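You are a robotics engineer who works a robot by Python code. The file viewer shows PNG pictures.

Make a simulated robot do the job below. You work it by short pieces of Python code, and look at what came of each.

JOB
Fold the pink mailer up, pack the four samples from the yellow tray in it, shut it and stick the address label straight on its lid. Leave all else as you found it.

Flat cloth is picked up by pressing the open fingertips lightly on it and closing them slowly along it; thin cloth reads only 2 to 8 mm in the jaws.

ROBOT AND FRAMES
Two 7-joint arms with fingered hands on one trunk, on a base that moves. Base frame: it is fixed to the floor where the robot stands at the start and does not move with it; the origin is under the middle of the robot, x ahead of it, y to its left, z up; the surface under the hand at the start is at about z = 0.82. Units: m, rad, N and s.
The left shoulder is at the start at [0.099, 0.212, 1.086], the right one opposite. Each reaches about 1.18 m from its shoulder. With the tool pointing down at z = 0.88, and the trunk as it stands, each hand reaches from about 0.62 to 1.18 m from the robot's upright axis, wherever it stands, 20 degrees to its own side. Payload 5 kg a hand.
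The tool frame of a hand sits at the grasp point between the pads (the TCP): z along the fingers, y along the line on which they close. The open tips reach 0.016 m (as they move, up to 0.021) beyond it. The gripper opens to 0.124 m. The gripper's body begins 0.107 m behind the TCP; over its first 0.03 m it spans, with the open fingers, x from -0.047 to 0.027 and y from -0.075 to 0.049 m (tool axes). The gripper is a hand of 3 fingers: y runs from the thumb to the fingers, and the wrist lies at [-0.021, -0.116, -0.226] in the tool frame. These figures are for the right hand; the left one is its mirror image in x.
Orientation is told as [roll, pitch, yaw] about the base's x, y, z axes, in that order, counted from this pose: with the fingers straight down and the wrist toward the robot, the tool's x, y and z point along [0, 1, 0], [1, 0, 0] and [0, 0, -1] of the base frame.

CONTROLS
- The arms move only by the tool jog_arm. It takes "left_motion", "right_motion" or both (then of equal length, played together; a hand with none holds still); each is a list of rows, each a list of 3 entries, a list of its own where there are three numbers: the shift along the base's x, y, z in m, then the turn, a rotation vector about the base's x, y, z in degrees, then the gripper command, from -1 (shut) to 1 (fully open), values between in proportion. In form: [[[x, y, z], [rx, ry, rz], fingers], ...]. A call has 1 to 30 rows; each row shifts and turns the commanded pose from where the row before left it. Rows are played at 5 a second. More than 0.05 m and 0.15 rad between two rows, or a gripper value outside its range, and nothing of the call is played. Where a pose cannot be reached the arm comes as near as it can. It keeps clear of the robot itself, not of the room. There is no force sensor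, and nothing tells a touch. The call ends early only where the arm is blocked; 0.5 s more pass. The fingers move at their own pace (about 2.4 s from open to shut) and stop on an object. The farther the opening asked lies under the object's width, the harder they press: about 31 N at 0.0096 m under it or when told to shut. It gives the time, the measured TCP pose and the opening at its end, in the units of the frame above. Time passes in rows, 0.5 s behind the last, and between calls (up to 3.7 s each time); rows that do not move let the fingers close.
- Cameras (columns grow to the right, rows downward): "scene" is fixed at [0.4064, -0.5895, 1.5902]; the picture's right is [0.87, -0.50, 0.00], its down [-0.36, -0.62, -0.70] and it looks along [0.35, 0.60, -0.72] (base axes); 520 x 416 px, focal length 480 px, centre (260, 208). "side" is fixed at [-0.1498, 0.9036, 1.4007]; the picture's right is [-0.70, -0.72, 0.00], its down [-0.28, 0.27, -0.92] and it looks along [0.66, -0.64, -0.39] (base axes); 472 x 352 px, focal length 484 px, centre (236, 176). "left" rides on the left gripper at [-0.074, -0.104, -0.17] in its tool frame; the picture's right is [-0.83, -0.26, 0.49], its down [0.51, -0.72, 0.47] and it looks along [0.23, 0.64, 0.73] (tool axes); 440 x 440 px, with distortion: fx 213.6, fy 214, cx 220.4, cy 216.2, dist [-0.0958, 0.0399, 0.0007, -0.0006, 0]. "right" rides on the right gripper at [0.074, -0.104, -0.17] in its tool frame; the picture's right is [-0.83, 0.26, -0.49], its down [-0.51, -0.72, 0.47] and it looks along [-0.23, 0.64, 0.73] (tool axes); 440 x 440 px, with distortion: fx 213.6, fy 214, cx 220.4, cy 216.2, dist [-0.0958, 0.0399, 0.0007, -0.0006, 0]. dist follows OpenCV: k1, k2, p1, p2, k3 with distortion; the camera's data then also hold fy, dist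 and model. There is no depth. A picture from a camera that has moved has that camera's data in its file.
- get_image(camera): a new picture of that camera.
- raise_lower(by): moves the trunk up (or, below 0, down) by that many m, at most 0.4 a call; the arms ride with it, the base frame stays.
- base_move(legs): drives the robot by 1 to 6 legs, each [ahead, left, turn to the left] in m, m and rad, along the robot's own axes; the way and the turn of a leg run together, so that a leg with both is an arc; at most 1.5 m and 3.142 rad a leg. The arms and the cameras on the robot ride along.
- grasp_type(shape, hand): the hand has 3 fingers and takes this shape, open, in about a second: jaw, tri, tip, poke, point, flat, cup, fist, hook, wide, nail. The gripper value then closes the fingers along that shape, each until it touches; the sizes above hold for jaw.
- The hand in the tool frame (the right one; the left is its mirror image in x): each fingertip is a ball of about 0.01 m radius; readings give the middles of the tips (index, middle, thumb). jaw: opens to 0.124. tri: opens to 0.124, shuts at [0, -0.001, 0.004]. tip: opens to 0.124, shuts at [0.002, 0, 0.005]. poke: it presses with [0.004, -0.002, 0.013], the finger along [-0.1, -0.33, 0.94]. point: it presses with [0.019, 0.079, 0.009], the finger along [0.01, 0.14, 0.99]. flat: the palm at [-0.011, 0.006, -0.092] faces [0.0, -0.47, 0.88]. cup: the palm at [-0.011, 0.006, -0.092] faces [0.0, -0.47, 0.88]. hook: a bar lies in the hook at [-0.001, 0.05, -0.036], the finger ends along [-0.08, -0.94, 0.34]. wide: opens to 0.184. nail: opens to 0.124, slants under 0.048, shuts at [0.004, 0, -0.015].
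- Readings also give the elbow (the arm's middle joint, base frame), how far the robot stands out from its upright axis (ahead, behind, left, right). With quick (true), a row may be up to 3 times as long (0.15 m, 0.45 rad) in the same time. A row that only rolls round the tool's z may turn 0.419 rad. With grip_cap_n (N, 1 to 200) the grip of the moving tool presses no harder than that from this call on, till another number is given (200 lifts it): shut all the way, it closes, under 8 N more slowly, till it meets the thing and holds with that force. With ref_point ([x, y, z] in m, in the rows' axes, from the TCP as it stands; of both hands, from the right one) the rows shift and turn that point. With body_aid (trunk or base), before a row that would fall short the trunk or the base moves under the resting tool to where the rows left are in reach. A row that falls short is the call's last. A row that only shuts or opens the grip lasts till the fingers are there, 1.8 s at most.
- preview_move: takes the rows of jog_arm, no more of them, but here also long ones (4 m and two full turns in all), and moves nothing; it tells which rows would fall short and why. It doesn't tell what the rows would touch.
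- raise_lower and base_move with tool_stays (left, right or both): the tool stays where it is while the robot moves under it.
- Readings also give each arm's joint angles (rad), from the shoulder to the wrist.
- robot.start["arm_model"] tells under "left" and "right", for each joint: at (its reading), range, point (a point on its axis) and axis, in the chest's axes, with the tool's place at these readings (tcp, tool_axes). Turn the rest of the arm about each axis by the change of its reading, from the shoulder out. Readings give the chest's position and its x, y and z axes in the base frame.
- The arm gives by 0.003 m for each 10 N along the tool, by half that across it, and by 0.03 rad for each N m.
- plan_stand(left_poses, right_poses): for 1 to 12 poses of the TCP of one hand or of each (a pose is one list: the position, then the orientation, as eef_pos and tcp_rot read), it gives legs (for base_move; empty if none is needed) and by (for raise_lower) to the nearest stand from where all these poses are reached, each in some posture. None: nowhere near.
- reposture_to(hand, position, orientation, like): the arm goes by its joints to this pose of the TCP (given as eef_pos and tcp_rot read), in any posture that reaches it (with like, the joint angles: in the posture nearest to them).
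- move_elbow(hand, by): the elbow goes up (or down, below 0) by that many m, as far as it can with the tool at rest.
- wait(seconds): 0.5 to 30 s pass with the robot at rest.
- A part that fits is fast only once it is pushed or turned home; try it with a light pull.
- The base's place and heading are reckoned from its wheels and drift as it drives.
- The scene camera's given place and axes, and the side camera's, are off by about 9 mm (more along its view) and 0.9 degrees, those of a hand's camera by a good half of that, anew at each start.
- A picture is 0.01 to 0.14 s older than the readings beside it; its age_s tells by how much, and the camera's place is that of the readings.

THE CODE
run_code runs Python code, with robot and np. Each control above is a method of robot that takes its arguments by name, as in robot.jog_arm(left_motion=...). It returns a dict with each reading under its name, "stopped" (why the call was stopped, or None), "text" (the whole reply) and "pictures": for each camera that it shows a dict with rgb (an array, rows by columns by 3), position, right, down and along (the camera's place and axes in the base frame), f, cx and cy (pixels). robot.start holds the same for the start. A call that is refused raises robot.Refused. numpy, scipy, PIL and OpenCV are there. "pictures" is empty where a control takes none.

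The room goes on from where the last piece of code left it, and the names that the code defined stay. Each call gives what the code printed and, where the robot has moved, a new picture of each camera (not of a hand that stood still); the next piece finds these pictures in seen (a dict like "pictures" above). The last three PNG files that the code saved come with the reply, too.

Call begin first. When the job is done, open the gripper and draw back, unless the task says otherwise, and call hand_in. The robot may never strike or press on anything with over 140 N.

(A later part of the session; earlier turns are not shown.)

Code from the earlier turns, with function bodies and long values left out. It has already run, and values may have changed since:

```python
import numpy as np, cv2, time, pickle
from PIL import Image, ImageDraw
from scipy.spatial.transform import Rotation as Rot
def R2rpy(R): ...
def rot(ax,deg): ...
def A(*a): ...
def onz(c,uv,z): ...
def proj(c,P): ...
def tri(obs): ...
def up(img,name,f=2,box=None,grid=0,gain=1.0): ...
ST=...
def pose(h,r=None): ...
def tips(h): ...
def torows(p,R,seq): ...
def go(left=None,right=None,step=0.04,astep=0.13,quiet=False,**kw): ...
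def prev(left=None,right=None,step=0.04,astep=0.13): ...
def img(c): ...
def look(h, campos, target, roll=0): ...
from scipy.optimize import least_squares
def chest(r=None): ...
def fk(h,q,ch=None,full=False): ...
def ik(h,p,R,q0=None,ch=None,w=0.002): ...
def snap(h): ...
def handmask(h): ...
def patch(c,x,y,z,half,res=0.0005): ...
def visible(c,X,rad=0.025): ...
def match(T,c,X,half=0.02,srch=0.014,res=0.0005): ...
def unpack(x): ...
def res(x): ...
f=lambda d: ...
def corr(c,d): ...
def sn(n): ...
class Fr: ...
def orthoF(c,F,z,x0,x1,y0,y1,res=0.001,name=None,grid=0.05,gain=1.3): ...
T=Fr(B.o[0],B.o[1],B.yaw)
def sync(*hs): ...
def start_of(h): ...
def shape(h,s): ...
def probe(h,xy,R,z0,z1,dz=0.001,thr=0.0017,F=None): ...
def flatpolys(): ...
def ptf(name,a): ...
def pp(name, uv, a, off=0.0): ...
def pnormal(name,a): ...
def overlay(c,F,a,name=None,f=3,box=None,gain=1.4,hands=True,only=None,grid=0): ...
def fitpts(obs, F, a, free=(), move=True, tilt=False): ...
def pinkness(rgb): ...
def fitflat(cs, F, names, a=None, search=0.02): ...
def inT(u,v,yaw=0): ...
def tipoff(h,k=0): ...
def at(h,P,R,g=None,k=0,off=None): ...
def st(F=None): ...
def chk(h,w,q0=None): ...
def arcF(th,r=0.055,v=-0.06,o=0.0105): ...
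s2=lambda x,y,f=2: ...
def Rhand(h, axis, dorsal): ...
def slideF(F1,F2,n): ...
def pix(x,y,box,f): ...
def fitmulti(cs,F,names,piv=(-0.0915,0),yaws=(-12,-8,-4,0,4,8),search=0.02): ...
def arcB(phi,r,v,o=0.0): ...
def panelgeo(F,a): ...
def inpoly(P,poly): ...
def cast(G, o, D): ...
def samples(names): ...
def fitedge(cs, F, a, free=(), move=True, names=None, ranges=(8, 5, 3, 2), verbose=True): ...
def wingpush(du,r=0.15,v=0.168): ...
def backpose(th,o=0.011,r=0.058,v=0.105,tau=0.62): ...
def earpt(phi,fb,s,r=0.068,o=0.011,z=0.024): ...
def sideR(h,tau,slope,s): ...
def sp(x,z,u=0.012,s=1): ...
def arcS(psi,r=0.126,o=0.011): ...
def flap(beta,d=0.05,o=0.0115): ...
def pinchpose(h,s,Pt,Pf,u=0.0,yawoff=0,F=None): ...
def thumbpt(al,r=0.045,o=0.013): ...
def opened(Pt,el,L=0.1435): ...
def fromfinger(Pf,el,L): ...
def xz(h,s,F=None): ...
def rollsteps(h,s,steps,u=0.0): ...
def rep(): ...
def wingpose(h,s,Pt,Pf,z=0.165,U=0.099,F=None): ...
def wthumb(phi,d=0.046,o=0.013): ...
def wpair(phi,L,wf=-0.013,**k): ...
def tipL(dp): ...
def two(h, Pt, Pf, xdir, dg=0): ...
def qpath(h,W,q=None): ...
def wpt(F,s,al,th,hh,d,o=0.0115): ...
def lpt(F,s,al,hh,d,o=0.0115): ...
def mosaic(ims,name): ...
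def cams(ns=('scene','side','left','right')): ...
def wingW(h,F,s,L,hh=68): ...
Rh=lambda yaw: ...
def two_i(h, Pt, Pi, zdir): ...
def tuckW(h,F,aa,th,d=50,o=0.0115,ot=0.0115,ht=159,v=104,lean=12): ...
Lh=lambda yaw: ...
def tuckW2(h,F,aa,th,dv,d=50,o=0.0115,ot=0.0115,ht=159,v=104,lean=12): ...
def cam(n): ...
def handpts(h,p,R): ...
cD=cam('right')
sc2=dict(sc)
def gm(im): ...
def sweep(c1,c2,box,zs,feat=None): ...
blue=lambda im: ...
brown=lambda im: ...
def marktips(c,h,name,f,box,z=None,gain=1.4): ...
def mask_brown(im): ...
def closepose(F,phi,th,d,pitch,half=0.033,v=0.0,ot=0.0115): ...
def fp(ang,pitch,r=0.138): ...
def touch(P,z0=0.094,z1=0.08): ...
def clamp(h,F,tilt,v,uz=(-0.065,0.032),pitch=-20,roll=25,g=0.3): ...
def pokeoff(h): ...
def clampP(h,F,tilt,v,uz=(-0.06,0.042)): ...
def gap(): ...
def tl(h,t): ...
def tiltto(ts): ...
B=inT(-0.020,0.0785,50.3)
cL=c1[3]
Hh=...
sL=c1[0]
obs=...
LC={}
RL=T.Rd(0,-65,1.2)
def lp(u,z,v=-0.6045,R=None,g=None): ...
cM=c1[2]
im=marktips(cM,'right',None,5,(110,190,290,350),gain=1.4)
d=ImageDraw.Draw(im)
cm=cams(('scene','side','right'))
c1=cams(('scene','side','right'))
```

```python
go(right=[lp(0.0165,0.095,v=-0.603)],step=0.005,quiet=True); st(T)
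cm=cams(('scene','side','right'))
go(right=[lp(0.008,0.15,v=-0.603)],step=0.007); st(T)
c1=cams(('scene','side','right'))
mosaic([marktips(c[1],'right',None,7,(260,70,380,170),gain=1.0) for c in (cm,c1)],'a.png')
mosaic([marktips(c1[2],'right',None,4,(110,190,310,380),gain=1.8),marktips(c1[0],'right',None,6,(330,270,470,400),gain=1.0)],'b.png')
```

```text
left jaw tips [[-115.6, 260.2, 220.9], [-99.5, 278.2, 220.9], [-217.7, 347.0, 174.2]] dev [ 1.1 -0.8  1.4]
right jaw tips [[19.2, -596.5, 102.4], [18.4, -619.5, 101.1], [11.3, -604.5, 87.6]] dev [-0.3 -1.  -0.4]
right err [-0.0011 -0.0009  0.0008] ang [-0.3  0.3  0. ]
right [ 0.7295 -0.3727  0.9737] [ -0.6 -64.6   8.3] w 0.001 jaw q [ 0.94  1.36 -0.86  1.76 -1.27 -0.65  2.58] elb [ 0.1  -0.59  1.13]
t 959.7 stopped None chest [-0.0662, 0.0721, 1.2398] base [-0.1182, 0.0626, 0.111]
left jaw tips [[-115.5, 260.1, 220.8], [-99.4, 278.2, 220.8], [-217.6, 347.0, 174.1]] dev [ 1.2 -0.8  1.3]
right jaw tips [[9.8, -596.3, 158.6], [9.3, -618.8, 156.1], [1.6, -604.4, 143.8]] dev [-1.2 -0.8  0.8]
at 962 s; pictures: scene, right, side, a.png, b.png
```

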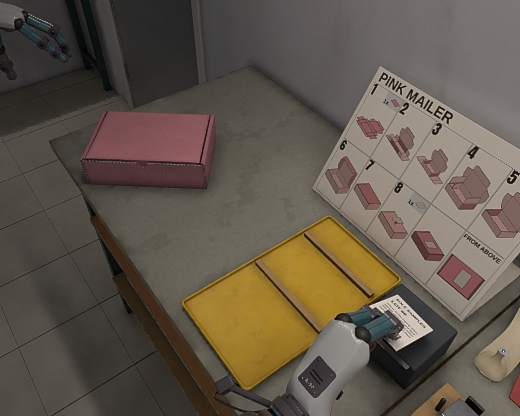

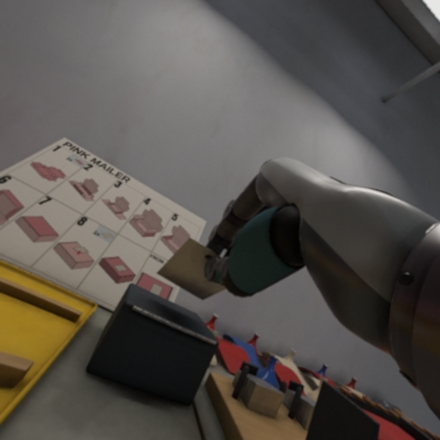

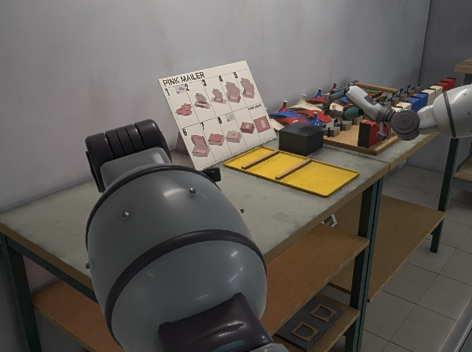

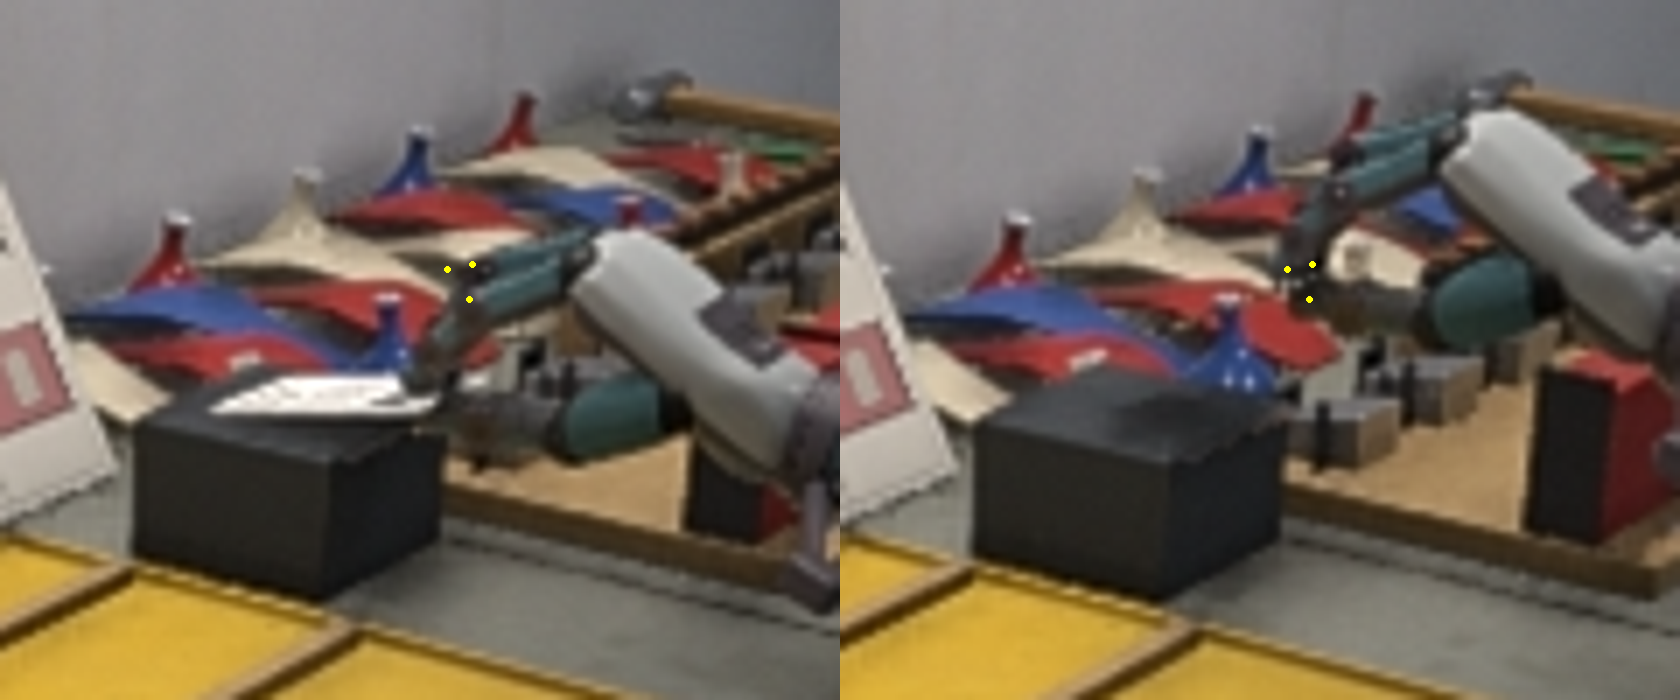

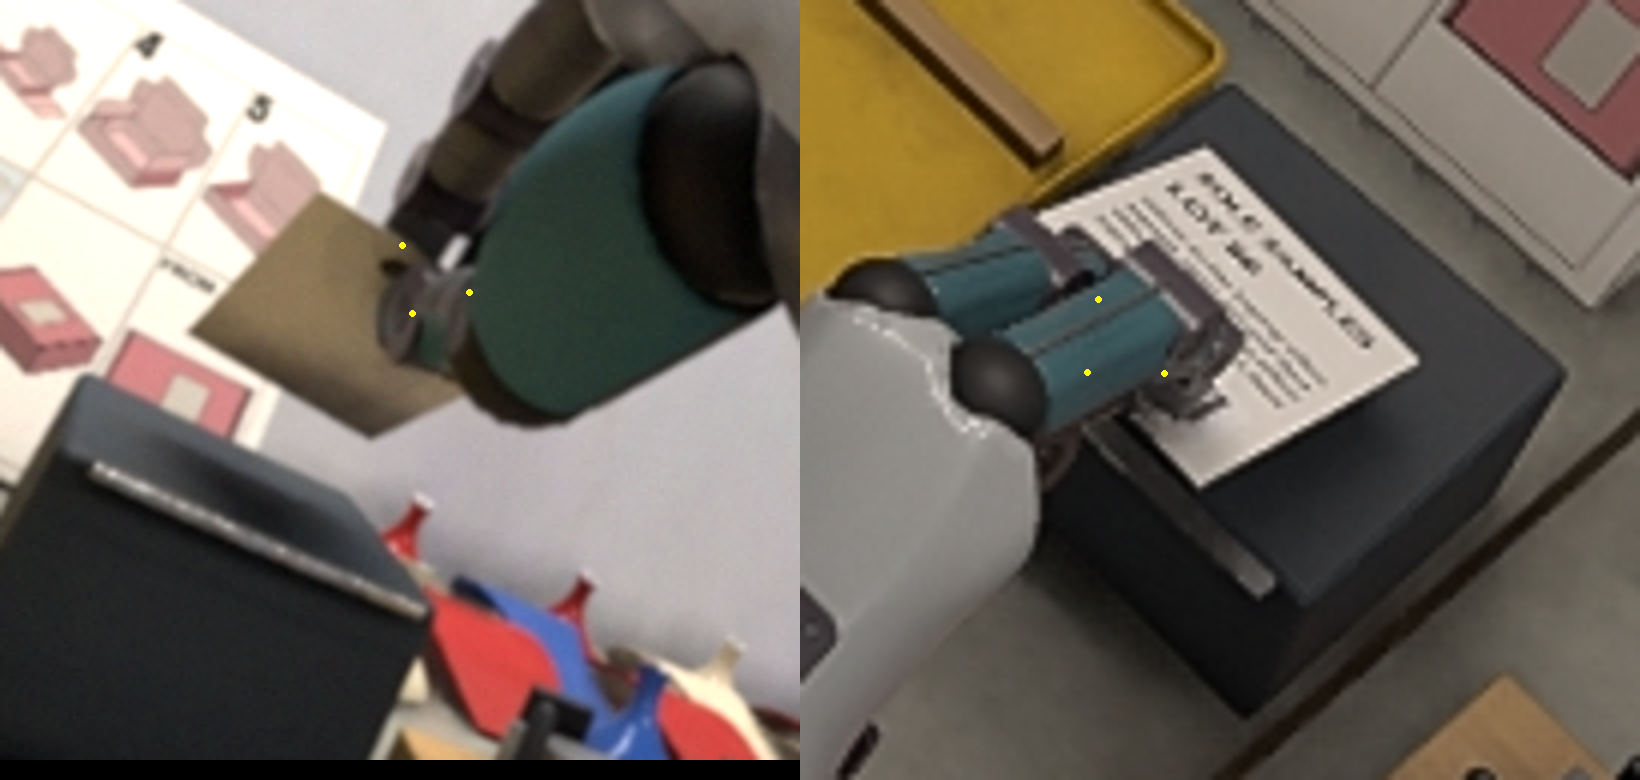

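```python
src='''
LP={'FL':A(0.058,0.038,0),'FR':A(0.058,-0.038,0),'NL':A(-0.058,0.038,0),'NR':A(-0.058,-0.038,0)}
def fitlabel(obs,p0,R0):
    def f(x):
        R=Rot.from_rotvec(x[3:]).as_matrix()@R0
        return np.concatenate([proj(c,p0+x[:3]+R@LP[k])[0]-np.array(uv) for c,k,uv in obs])
    s=least_squares(f,np.zeros(6),x_scale=[.01]*3+[.1]*3); print('res',s.fun.round(1))
    return p0+s.x[:3],Rot.from_rotvec(s.x[3:]).as_matrix()@R0
def ypr(F,R): return np.degrees(Rot.from_matrix(F.R.T@R).as_euler('ZYX')).round(1)
'''
exec(src); open('lib8.py','a').write(src)
pL_,RL_=fitlabel([(c1[2],'NL',(189.75,237.5)),(c1[2],'FL',(157,272.25)),(c1[2],'FR',(202.25,298.75)),(c1[0],'FL',(397.3,294)),(c1[0],'FR',(432.8,329.8)),(c1[0],'NR',(396,350.8))],T.w(0.05,-0.605,0.13),T.R@rot([0,1,0],28))
print((T.l(pL_)*1000).round(1),'yaw pitch roll',ypr(T,RL_))
p,R=pose('right'); Lp=R.T@(pL_-p); LR=R.T@RL_; print('in tool',(Lp*1000).round(1))
def labelpose(far,pitch,yaw=0,roll=0):
    # tool pose that puts the middle of the label's far edge at 'far' (box frame)
    Rw=B.R@Rot.from_euler('ZYX',[yaw,pitch,roll],degrees=True).as_matrix(); c=B.w(far)-Rw@A(0.058,0,0)
    R=Rw@LR.T; return (c-R@Lp,R,None)
for pit in (28,22,18):
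    w=labelpose((0.058,-0.02,0.078),pit); print(pit,np.degrees(R2rpy(B.R.T@w[1])).round(1),{k:(B.l(w[0]+w[1]@A(*v))*1000).round(0).tolist() for k,v in {'thumb':(0,-0.009,0.004),'IP':(0,-0.035,-0.04),'tbase':(0,-0.055,-0.075),'cam':(0.074,-0.104,-0.17),'wrist':(-0.021,-0.116,-0.226)}.items()})
w=labelpose((0.058,-0.02,0.12),26)
W=[lp(-0.02,0.19,v=-0.55),(T.w(-0.08,-0.38,0.19),T.Rd(0,-65,15),None),(T.w(-0.1,-0.18,0.19),T.Rd(0,-65,35),None),w]
qpath('right',W+[labelpose((0.058,-0.02,0.078),22)]);
```

```text
res [ 0.2 -0.4 -0.8  0.3 -0.  -0.1  0.3  0.2  0.6 -0.3 -0.4  0.5]
[  45.9 -604.9  130.8] yaw pitch roll [ 0.9 26.8  3.5]
in tool [-1.8 -1.2 48.4]
28 [ -7.4 -63.2   8.6] {'thumb': [-36.0, -19.0, 118.0], 'IP': [-87.0, -21.0, 114.0], 'tbase': [-128.0, -22.0, 112.0], 'cam': [-237.0, 48.0, 107.0], 'wrist': [-289.0, -48.0, 127.0]}
22 [ -9.9 -69.1  10.9] {'thumb': [-40.0, -19.0, 108.0], 'IP': [-90.0, -21.0, 99.0], 'tbase': [-130.0, -22.0, 93.0], 'cam': [-238.0, 48.0, 76.0], 'wrist': [-292.0, -48.0, 90.0]}
18 [-12.5 -73.   13.3] {'thumb': [-42.0, -19.0, 101.0], 'IP': [-92.0, -21.0, 89.0], 'tbase': [-131.0, -22.0, 80.0], 'cam': [-238.0, 48.0, 55.0], 'wrist': [-292.0, -48.0, 65.0]}
[ -24. -550.  192.] [  0. -65.   8.] None [ 0.94  1.41 -0.86  1.94 -1.08 -0.71  2.38] 0.0
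[ -80. -380.  190.] [ -0. -65.  22.] None [ 0.94  1.34 -0.9   2.16 -1.11 -0.68  2.27] 0.0
[-100. -180.  190.] [  0. -65.  42.] None [ 1.09  1.08 -1.01  2.19 -1.11 -0.44  2.13] 0.0
[-30.  38. 167.] [ -8. -65.  66.] None [ 1.29  0.63 -1.12  1.83 -1.47 -0.17  2.37] 0.0001
[-32.  35. 118.] [-10. -69.  68.] None [ 1.36  0.64 -1.34  1.75 -1.81 -0.42  2.73] 0.0
at 962 s; pictures: none, as the robot has not moved
```

```python
go(right=W+[labelpose((0.058,-0.02,0.098),24)],step=0.02,astep=0.06)
Rp=B.Rd(0,-1.5,-81); gp=-0.5
go(left=[(B.w(0.10,0.16,0.19),B.Rd(0,-5,-81),gp),(B.w(0.075,0.075,0.15),Rp,gp)],step=0.025,astep=0.1)
c1=cams(); st(B)
p,R=pose('right'); pL_,RL_=p+R@Lp,R@LR; print((B.l(pL_)*1000).round(1),ypr(B,RL_))
def showlabel(c,f,box,gain=1.3,grid=10):
    im=up(c,None,f,box,gain=gain,grid=grid); d=ImageDraw.Draw(im)
    for k in LP:
        u,v=(proj(c,pL_+RL_@LP[k])[0]-box[:2]+.5)*f; d.ellipse([u-2,v-2,u+2,v+2],fill=(0,255,0))
    return im
def boxof(c,m=25):
    uv=proj(c,[pL_+RL_@LP[k] for k in LP]); H,W_=c['rgb'].shape[:2]
    return (max(0,int(uv[:,0].min())-m),max(0,int(uv[:,1].min())-m),min(W_,int(uv[:,0].max())+m),min(H,int(uv[:,1].max())+m))
print([boxof(c) for c in c1])
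mosaic([showlabel(c1[0],8,boxof(c1[0])),showlabel(c1[2],5,boxof(c1[2]))],'a.png')
mosaic([showlabel(c1[3],6,boxof(c1[3]),2),showlabel(c1[1],8,boxof(c1[1]))],'b.png')
```

```text
right err [-0.0005 -0.0019 -0.0003] ang [-0.2 -0.1 -0. ]
right [0.6224 0.2578 0.9619] [ -9.3 -67.   67.2] w 0.0005 jaw q [ 0.92  0.38 -0.65  1.8  -1.32  0.21  1.9 ] elb [ 0.21 -0.27  0.83]
t 972.7 stopped None chest [-0.0645, 0.0717, 1.2386] base [-0.1183, 0.0626, 0.111]
left err [ 0.0024  0.001  -0.0011] ang [-0.   0.1 -0. ]
left [0.6097 0.4074 0.9699] [ -0.1  -1.4 -24.2] w 0.0306 jaw q [ 1.27  0.86 -0.57  1.85  1.09 -1.34  0.11] elb [0.14 0.65 1.02]
t 976.3 stopped None chest [-0.0641, 0.0705, 1.2399] base [-0.1182, 0.0626, 0.111]
left jaw tips [[72.9, 47.4, 144.5], [94.9, 50.6, 144.6], [72.5, 100.3, 144.3]] dev [ 2.1 -1.5 -1.1]
right jaw tips [[-34.3, -10.4, 146.2], [-33.8, -33.8, 145.1], [-42.1, -19.2, 131.5]] dev [-1.8 -0.1 -0.8]
[  3.2 -20.2 120.7] [-0.2 24.2 -0.1]
[(106, 89, 203, 151), (131, 144, 230, 231), (209, 102, 344, 253), (132, 212, 278, 324)]
at 976 s; pictures: scene, right, left, side, a.png, b.png
```

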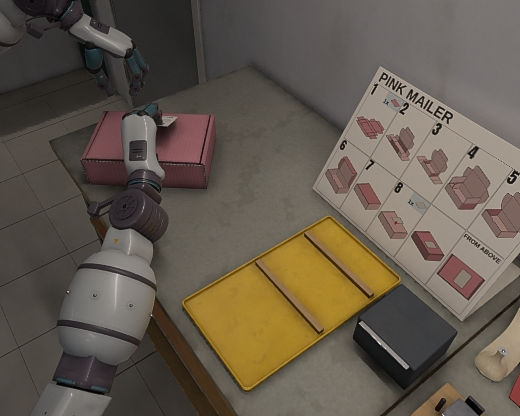

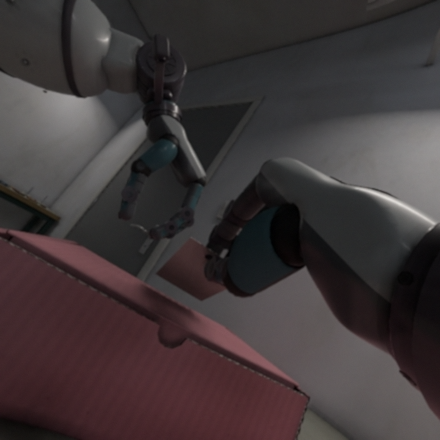

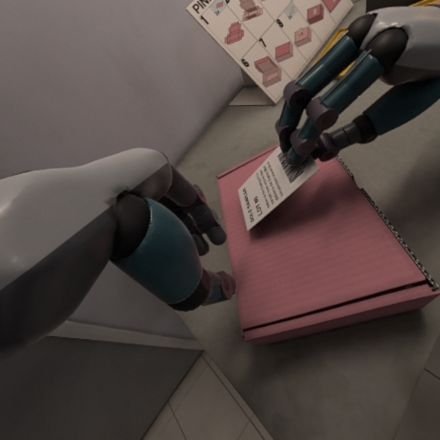

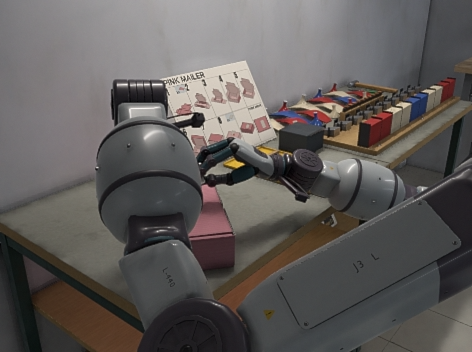

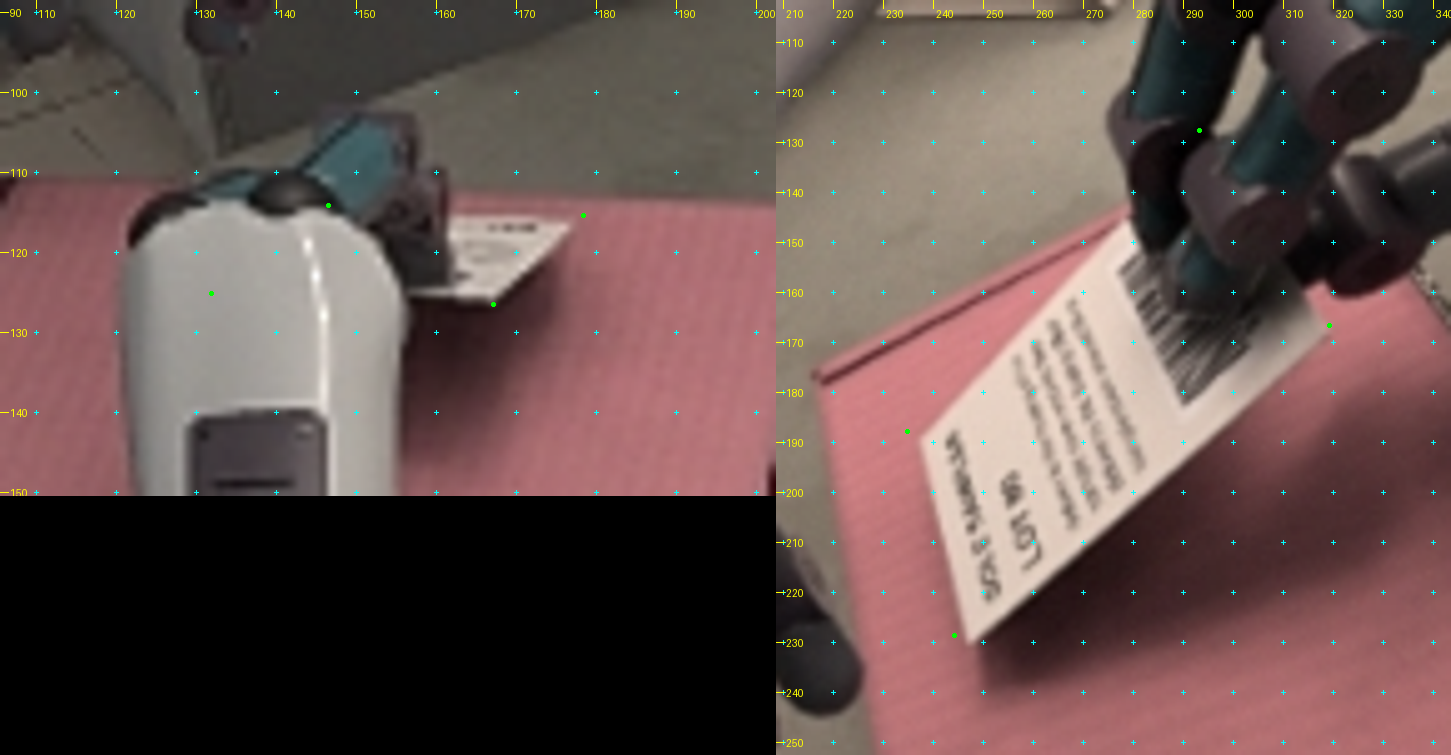

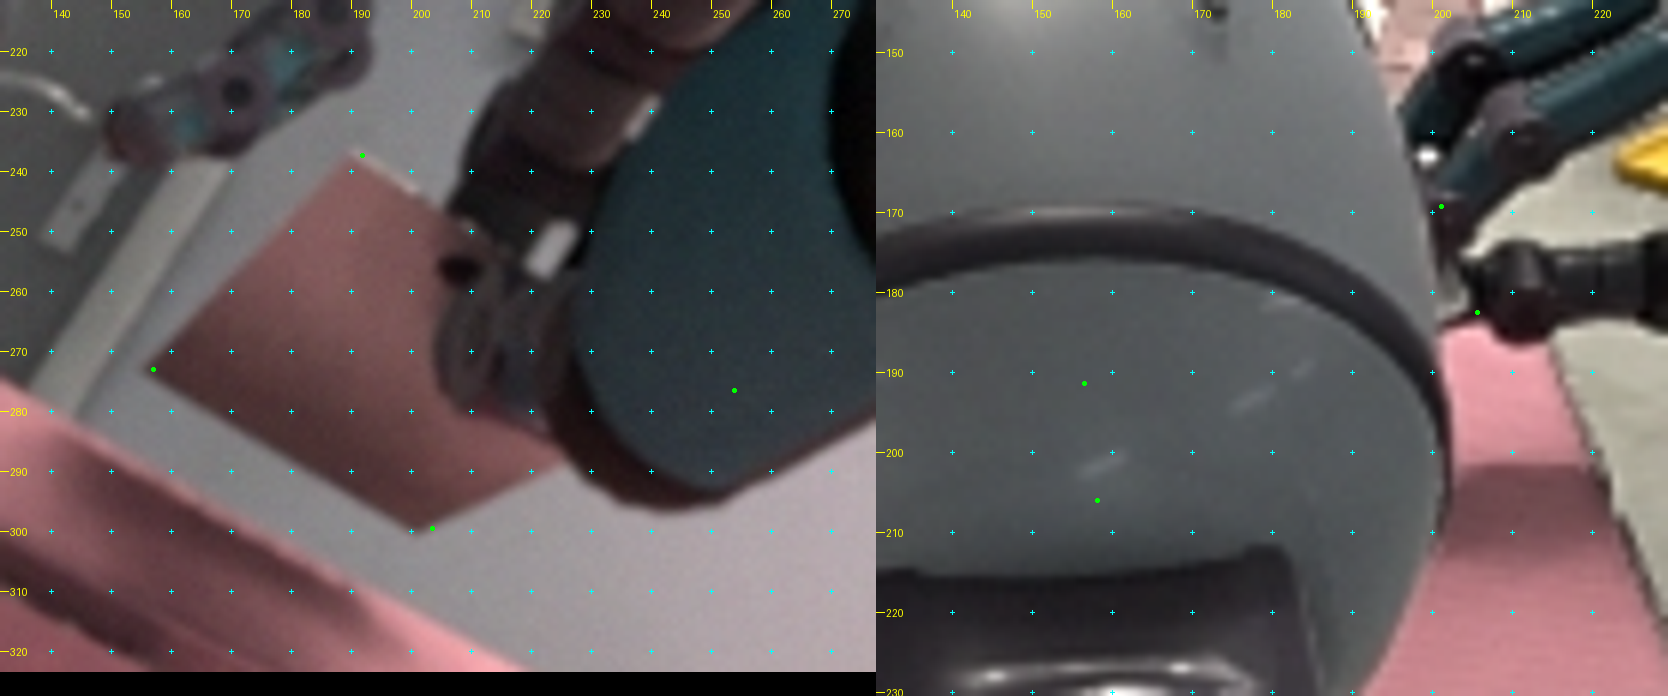

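```python
pL_,RL_=fitlabel([(c1[2],'FR',(237.2,188.8)),(c1[2],'FL',(247.2,230.3)),(c1[2],'NL',(319,167)),(c1[0],'FR',(176.8,116.4)),(c1[0],'NR',(167,126)),(c1[3],'NL',(190,236.5)),(c1[3],'FL',(155.7,272.8)),(c1[3],'FR',(201.8,300.2))],pL_,RL_)
print((B.l(pL_)*1000).round(1),ypr(B,RL_),{k:(B.l(pL_+RL_@LP[k])*1000).round(1).tolist() for k in LP})
p,R=pose('right'); Lp=R.T@(pL_-p); LR=R.T@RL_
# box edges seen by the left camera, in the plane of the lid
orthoF(c1[2],B,0.0775,-0.12,0.12,-0.16,0.16,0.0005,'a.png',grid=0.02,gain=1.5);
for k,uv in (('FR',(237.2,188.8)),('FL',(247.2,230.3))): print(k,(B.l(onz(c1[2],[uv],T.o[2]+B.l(pL_+RL_@LP[k])[2]))*1000).round(1))
```

```text
res [-0.8  0.5 -1.  -0.1  1.   0.1  0.8  0.1 -0.6  0.3  0.8 -0.5 -0.7  0.8 -0.   0.2]
[  2.4 -18.3 119.9] [ 0.1 25.6  0. ] {'FL': [54.7, 19.7, 94.9], 'FR': [54.8, -56.3, 94.8], 'NL': [-49.9, 19.6, 145.0], 'NR': [-49.9, -56.4, 144.9]}
FR [ 53.3 -56.3  94.8]
FL [53.4 20.5 94.9]
at 976 s; pictures: a.png
```

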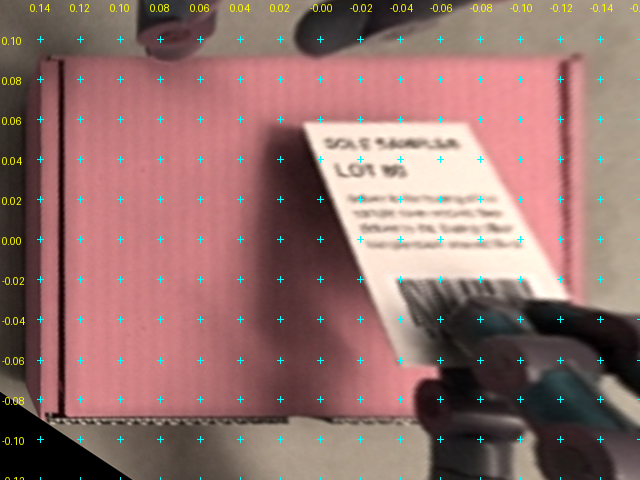

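```python
go(right=[labelpose((0.0595,-0.0205,0.086),23),labelpose((0.0595,-0.0205,0.0765),22.5)],step=0.003,astep=0.03); st(B)
ol=(tipoff('left',0)+tipoff('left',2))/2
def pin(z,u=0.049,v=-0.019): return (B.w(u,v,z)-Rp@ol,Rp,None)
go(left=[pin(0.125,0.06,0.03),pin(0.105),pin(0.098)],step=0.008,quiet=True); st(B)
c1=cams()
p,R=pose('right'); pL_,RL_=p+R@Lp,R@LR; print((B.l(pL_)*1000).round(1),ypr(B,RL_))
mosaic([showlabel(c1[0],8,boxof(c1[0])),showlabel(c1[2],4,boxof(c1[2]),1.6)],'a.png')
mosaic([showlabel(c1[3],6,boxof(c1[3]),2)],'b.png')
```

```text
right err [-0.0012 -0.0007  0.0004] ang [-0.2  0.2 -0.4]
right [0.6239 0.2584 0.9382] [-10.4 -69.7  67.6] w 0.0005 jaw q [ 0.81  0.25 -0.5   1.74 -1.21  0.36  1.65] elb [ 0.16 -0.22  0.8 ]
t 978.4 stopped None chest [-0.064, 0.0704, 1.2399] base [-0.1182, 0.0626, 0.111]
left jaw tips [[72.8, 47.2, 144.5], [94.9, 50.4, 144.6], [72.5, 100.1, 144.3]] dev [ 2.1 -1.7 -1.1]
right jaw tips [[-33.3, -12.0, 123.3], [-33.0, -35.4, 122.3], [-40.4, -20.6, 108.3]] dev [-1.2  0.7  0.4]
left jaw tips [[49.4, -46.5, 97.7], [71.5, -43.4, 97.8], [49.0, 6.4, 97.5]] dev [ 0.2 -1.1 -0.4]
right jaw tips [[-33.5, -10.8, 122.1], [-32.8, -35.4, 122.8], [-40.1, -20.0, 108.5]] dev [-1.   0.7  0.9]
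[  4.8 -20.2  99.4] [-0.5 22.8  0. ]
at 982 s; pictures: scene, right, left, side, a.png, b.png
```

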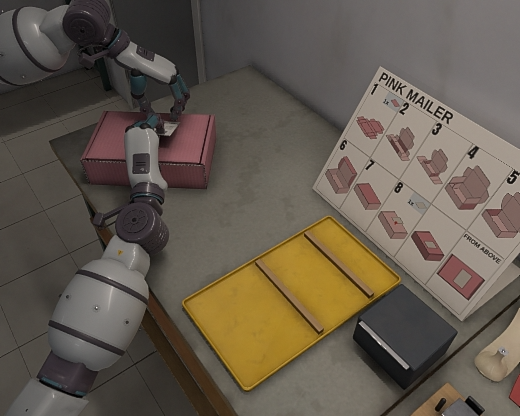

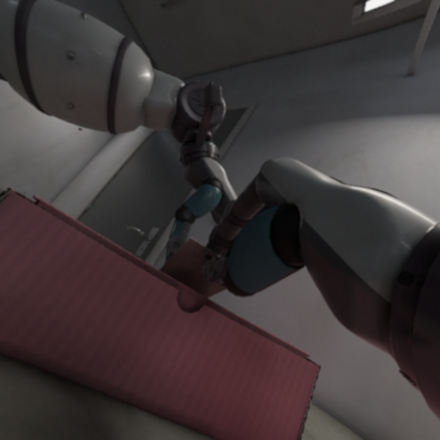

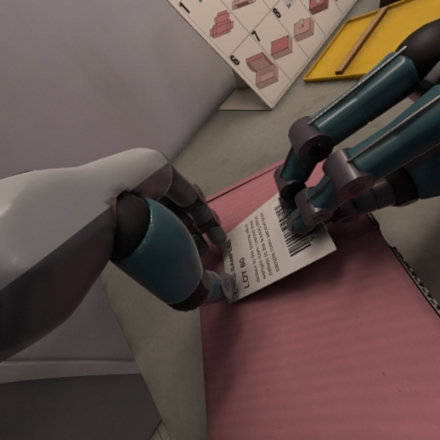

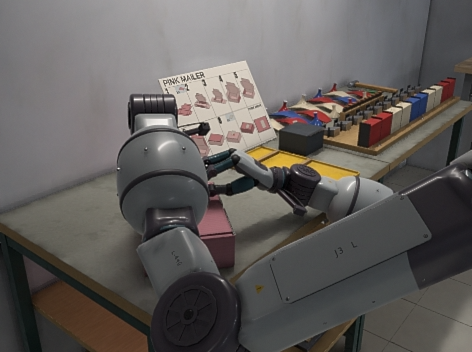

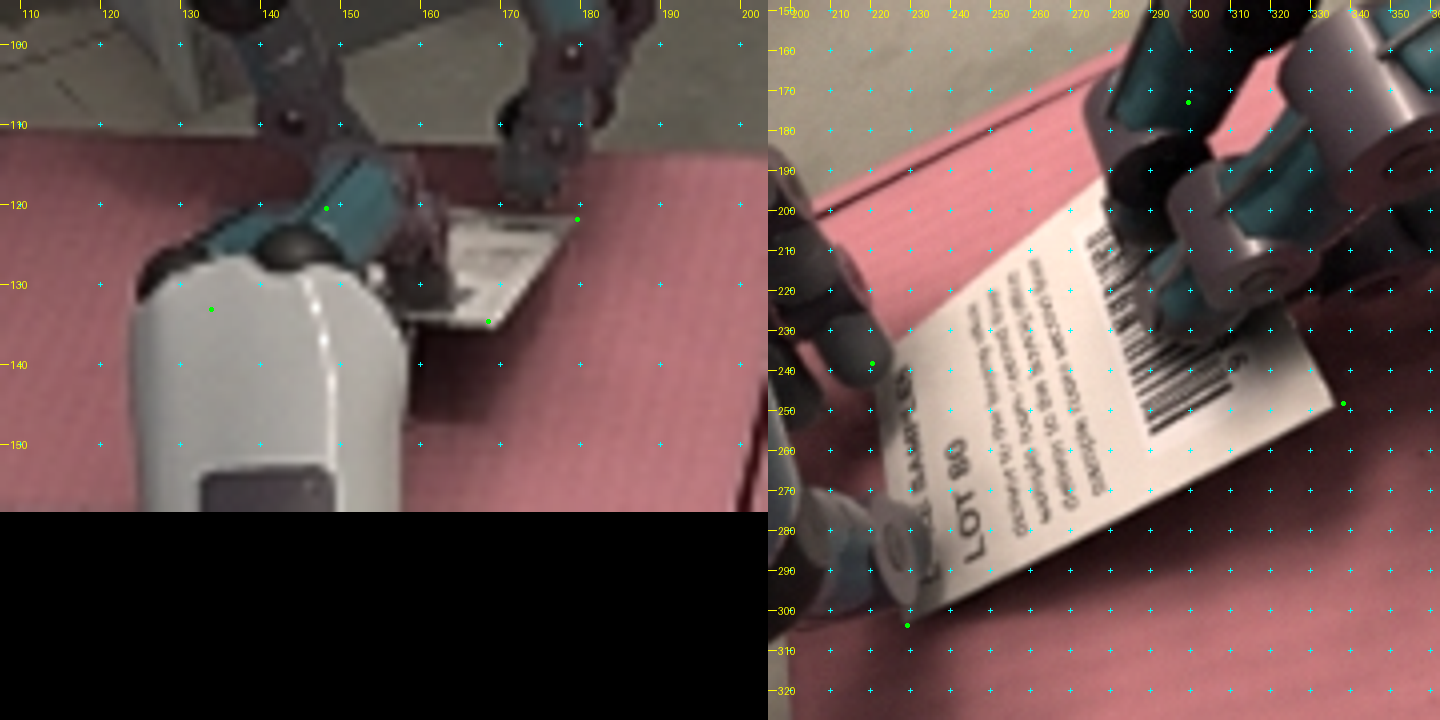

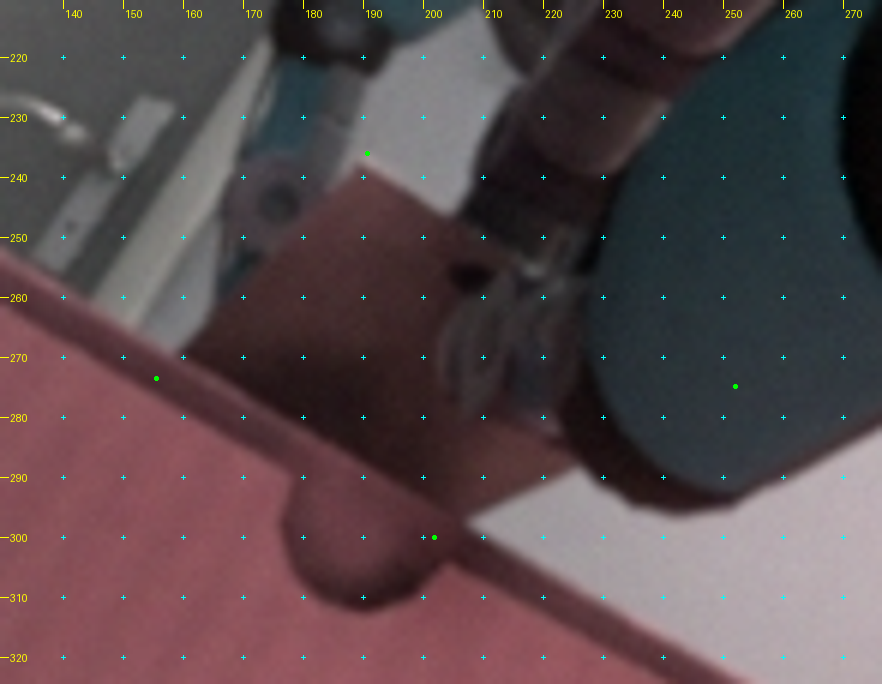

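```python
P,RR,pts=fk('right',np.array(ST.r['right_joint angles']),full=True); pt=T.l(pts); print((pt*1000).round(0))
for s in np.linspace(0,1,7):
    x=pt[5]+(pt[3]-pt[5])*s; dd=np.hypot(max(0,-0.205-x[0]),max(0,x[2])); print(round(np.linalg.norm(x-pt[5])*1000),round(dd*1000),end=' | ')
print()
for z in (0.095,0.0935,0.092,0.0905,0.0895):
    go(left=[pin(z,0.048)],quiet=True); tp=B.l(tips('left'))*1000; print(z,tp[[0,2]].round(1).tolist(),(B.l(tips('right'))[2]*1000).round(1))
    if tp[[0,2],2].mean()-z*1000>1.3: break
zp=z
c1=cams(('scene','left'))
mosaic([showlabel(c1[0],8,boxof(c1[0])),showlabel(c1[1],4,boxof(c1[1]),1.6)],'a.png')
```

```text
[[-718. -201.  410.]
 [-719. -285.  410.]
 [-675. -321.  278.]
 [-541. -388.  -24.]
 [-410. -324.  -10.]
 [-167. -177.   87.]
 [-135. -135.  103.]]
0 87 | 74 73 | 148 100 | 222 152 | 295 212 | 369 273 | 443 336 | 
0.095 [[49.2, -46.1, 95.8], [48.9, 6.8, 95.6]] [-40.3 -20.1 108.4]
0.0935 [[49.2, -46.2, 95.6], [49.8, 5.5, 96.1]] [-40.3 -20.2 108.5]
at 983 s; pictures: scene, left, side, a.png
```

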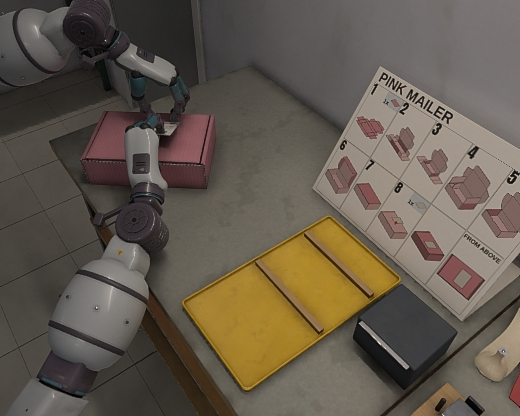

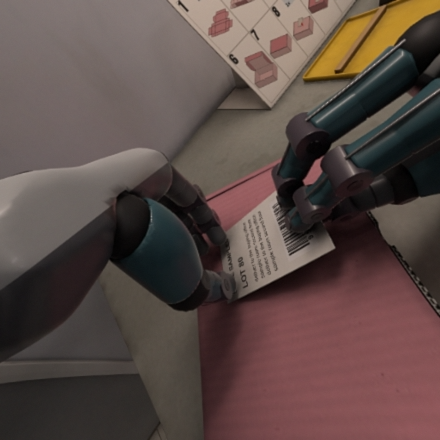

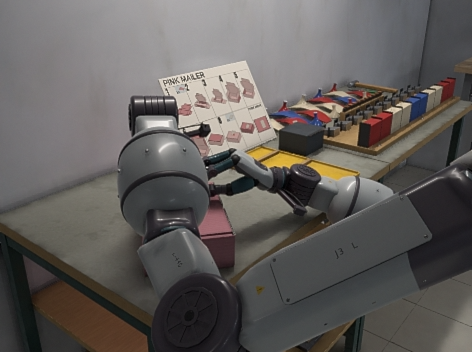

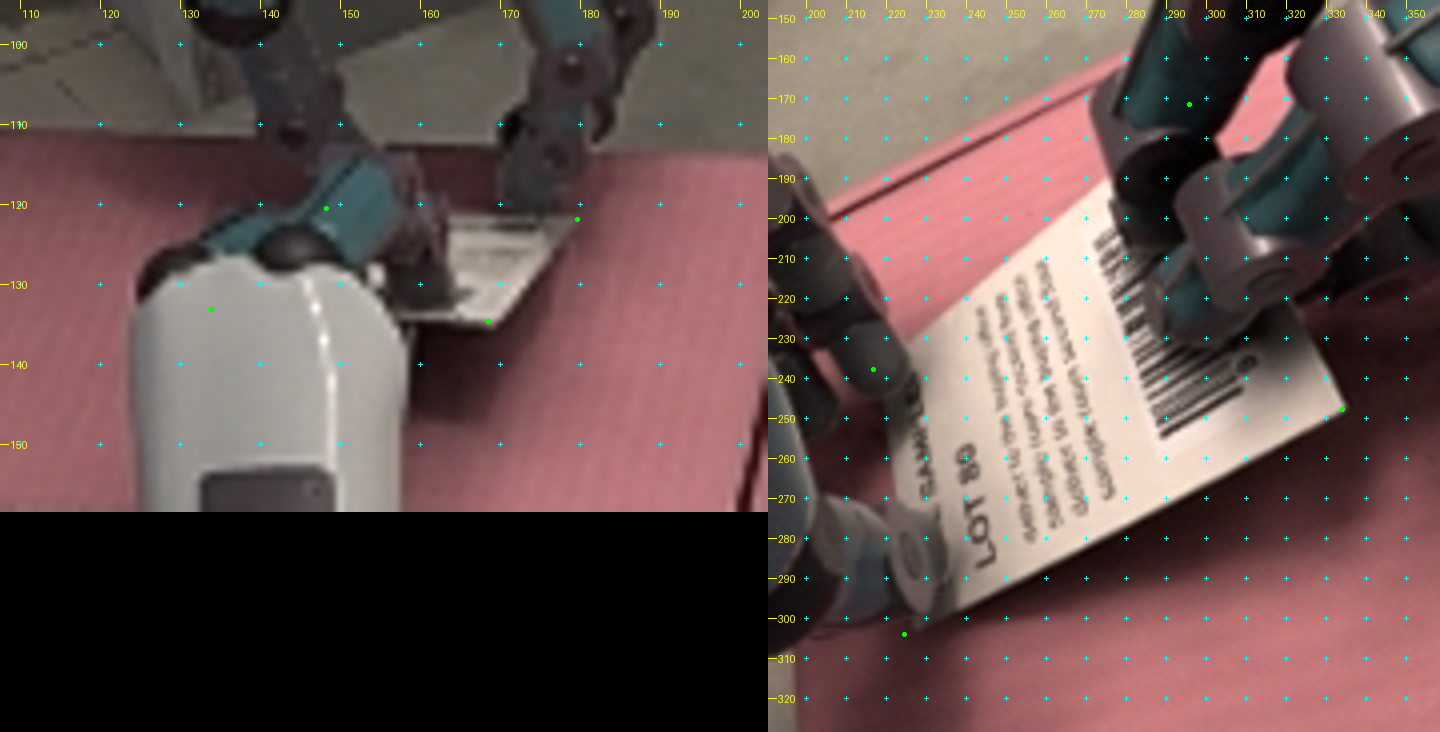

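```python
go(left=[pin(0.0922,0.048)],quiet=True); tp=B.l(tips('left'))*1000; print(tp.round(1).tolist())
zc=tp[[0,2],2].mean()/1000
if zc-0.0922>0.002:
    z0=0.0925
    pr,Rr=start_of('right')
    go(left=[pin(z0,0.048),pin(z0-0.0005,0.048),pin(z0-0.001,0.048),pin(z0-0.001,0.048)],right=[(pr,Rr,-0.78)]*4,quiet=True); st(B)
    cm=cams(('scene','left'))
    du=[0.004,0.008,0.012,0.016,0.020,0.024,0.028,0.032,0.037,0.045]; dz=[1,1,1.2,1.6,2.2,3,4,5,5.5,5.5]
    go(left=[pin(z0-d/1000,0.048) for d in dz],right=[(pr+B.R@A(-d,0,0.001),Rr,-0.78) for d in du],step=0.01,quiet=True); st(B)
    c1=cams(('scene','left'))
    mosaic([up(cm[1],None,4,(190,150,390,350),gain=1.6),up(c1[1],None,4,(190,150,390,350),gain=1.6)],'a.png')
    orthoF(c1[1],B,0.078,-0.12,0.12,-0.16,0.16,0.0005,'b.png',grid=0.02,gain=1.5)
```

```text
[[49.1, -46.1, 95.4], [71.2, -42.9, 95.5], [49.8, 5.5, 95.9]]
left jaw tips [[49.1, -45.0, 93.2], [71.2, -41.8, 93.3], [49.4, 6.5, 93.9]] dev [0.9 0.4 1.6]
right jaw tips [[-29.9, -9.8, 130.1], [-29.9, -35.1, 131.7], [-43.6, -20.6, 100.0]] dev [-1.4  0.7  0.9]
left jaw tips [[48.4, -45.7, 89.5], [70.5, -42.6, 89.6], [49.2, 5.9, 89.7]] dev [ 0.2 -0.3  2.5]
right jaw tips [[-74.0, -8.8, 129.8], [-74.0, -34.2, 131.4], [-87.7, -19.7, 99.7]] dev [-0.5  1.6 -0.4]
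at 988 s; pictures: scene, right, left, side, a.png, b.png
```

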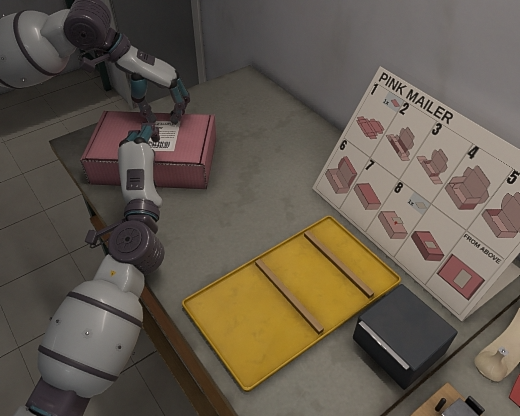

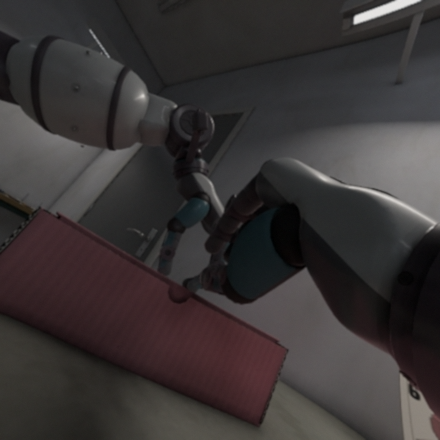

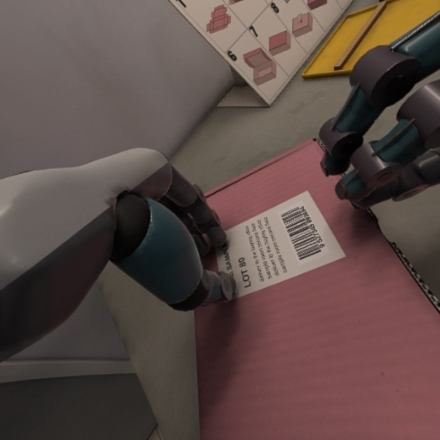

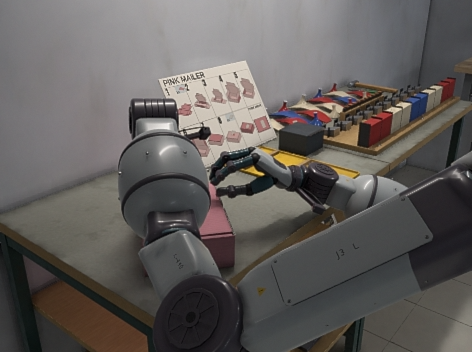

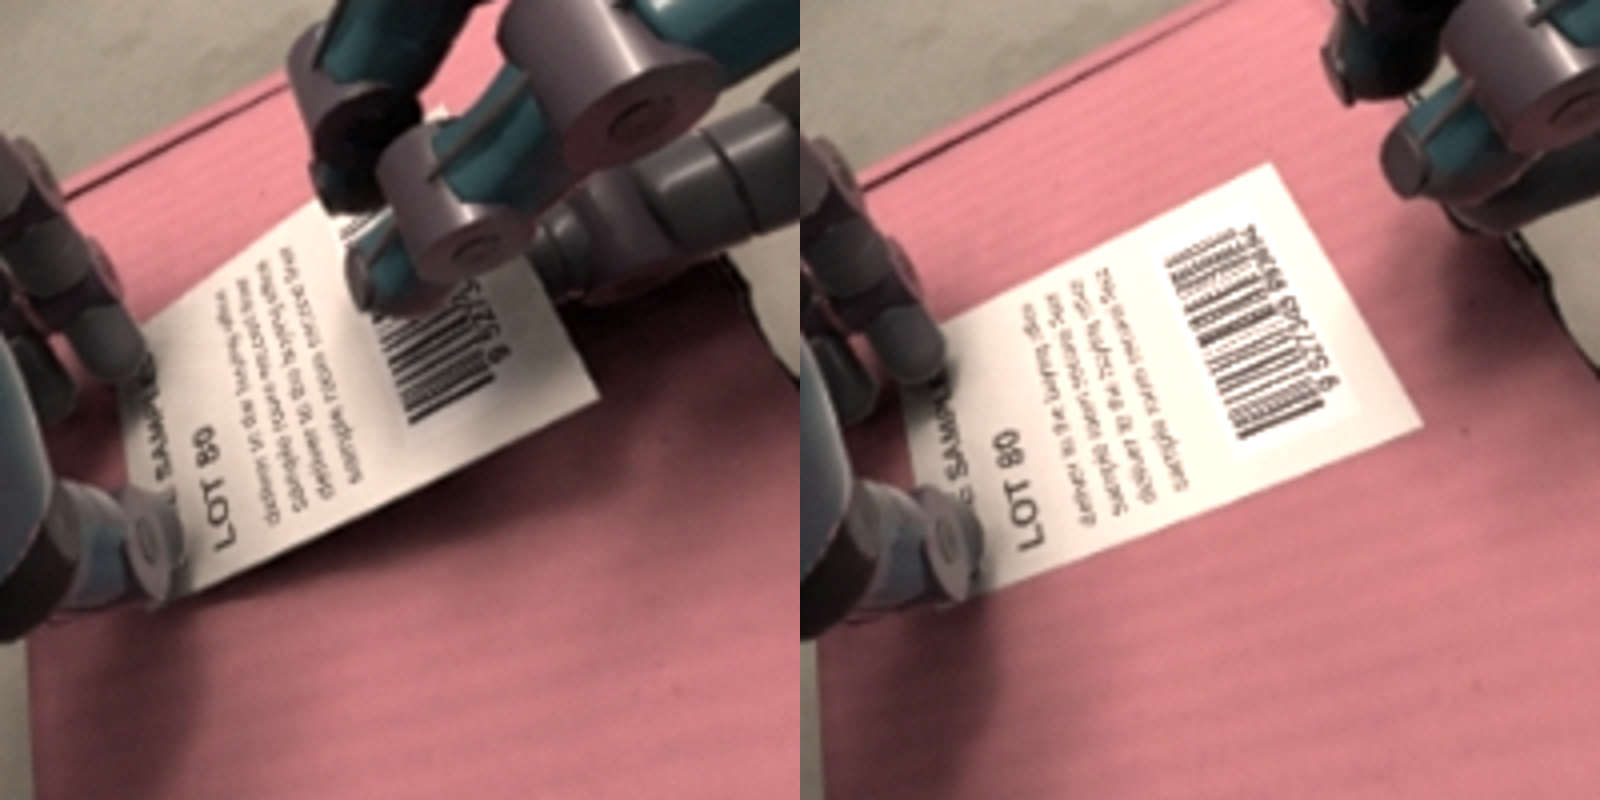

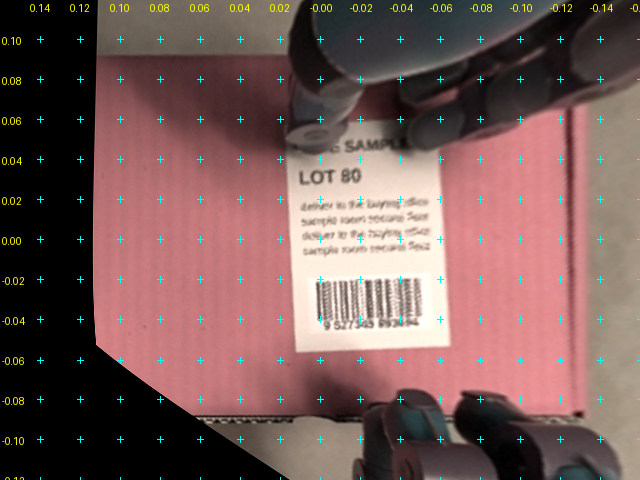

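```python
pr,Rr=start_of('right')
go(right=[(pr+B.R@A(-0.01,0,0.05),Rr,-0.5),(B.w(-0.14,-0.08,0.20),B.Rd(0,-45,0),-0.5)],step=0.015,astep=0.06)
def measure(c,F=None,name=None):
    # yaw of the label's and of the box's edges in the plane of the lid
    F=F or B; res=0.00025; im=orthoF(c,F,0.078,-0.12,0.12,-0.16,0.16,res,None,gain=1).astype(np.float32)+8
    pk=cv2.GaussianBlur(np.log(im[...,0]/im[...,1]),(0,0),1.5); lu=cv2.GaussianBlur(np.log(im[...,0]),(0,0),1.5)
    I=lambda u:int(round((0.12-u)/res)); J=lambda v:int(round((0.16-v)/res)); out={}
    def line(name,arr,along,rng,c0,hw,mode):
        P=[]
        for t in np.linspace(*rng,40):
            if along=='u': prof=arr[I(t),J(c0+hw):J(c0-hw)]
            else: prof=arr[I(c0+hw):I(c0-hw),J(t)]
            g={'+':np.gradient(prof),'-':-np.gradient(prof),'min':-prof}[mode]; k=int(g.argmax()); P.append((t,c0+hw-k*res))
        P=np.array(P); s=least_squares(lambda x:(x[0]*P[:,0]+x[1]-P[:,1])*1000,[0,np.median(P[:,1])],loss='cauchy',f_scale=0.4)
        out[name]=(round(float(np.degrees(np.arctan(s.x[0]))*(1 if along=='u' else -1)),2),round(float(s.x[1]*1000),1),round(float(np.median(abs(s.fun))),2))
    line('lab left',pk,'u',(-0.048,0.03),0.015,0.01,'-'); line('lab right',pk,'u',(-0.048,0.03),-0.061,0.01,'+'); line('lab near',pk,'v',(-0.055,0.005),-0.056,0.009,'+')
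    line('gap right',lu,'u',(-0.075,0.06),-0.126,0.007,'min'); line('gap left',lu,'u',(-0.075,0.07),0.127,0.007,'min'); line('back',pk,'v',(0.03,0.105),0.092,0.008,'+'); line('front',lu,'v',(-0.11,0.06),-0.087,0.006,'-')
    print(out)
    if name: orthoF(c,F,0.078,-0.12,0.12,-0.16,0.16,0.0005,name,grid=0.02,gain=1.5)
measure(cam('left'))
pl,Rl=start_of('left'); ctr=pl+Rl@ol
def twist(d): R=rot([0,0,1],d)@Rl; return (ctr-R@ol,R,None)
go(left=[twist(-1),twist(-2),twist(-3)],quiet=True); st(B)
measure(cam('left'),name='b.png')
```

```text
right err [-0.0012 -0.0001 -0.0004] ang [-0.2 -0.1 -0. ]
right [0.6183 0.1416 1.0206] [ -0.3 -44.9  57. ] w 0.0306 jaw q [ 1.98  0.93 -1.77  2.03 -0.42 -0.24  1.87] elb [ 0.33 -0.46  1.2 ]
t 990.8 stopped None chest [-0.0661, 0.0707, 1.238] base [-0.1182, 0.0625, 0.111]
{'lab left': (2.91, 15.5, 0.09), 'lab right': (3.33, -62.1, 0.11), 'lab near': (2.3, -55.7, 0.06), 'gap right': (0.83, -125.1, 0.09), 'gap left': (0.0, 134.0, 0.0), 'back': (0.22, 92.5, 0.13), 'front': (0.12, -87.3, 0.12)}
left jaw tips [[47.8, -46.2, 88.5], [70.0, -44.2, 88.5], [50.0, 5.0, 87.3]] dev [ 1.  -0.7  1.2]
right jaw tips [[-119.6, -69.4, 213.8], [-119.3, -94.9, 214.1], [-156.5, -78.5, 179.5]] dev [-0.7  1.2 -0.3]
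{'lab left': (2.85, 15.2, 0.06), 'lab right': (3.42, -62.0, 0.13), 'lab near': (2.23, -55.5, 0.07), 'gap right': (0.74, -124.4, 0.12), 'gap left': (0.0, 134.0, 0.0), 'back': (-0.12, 91.8, 0.09), 'front': (0.06, -86.8, 0.16)}
at 992 s; pictures: scene, right, left, side, b.png
```

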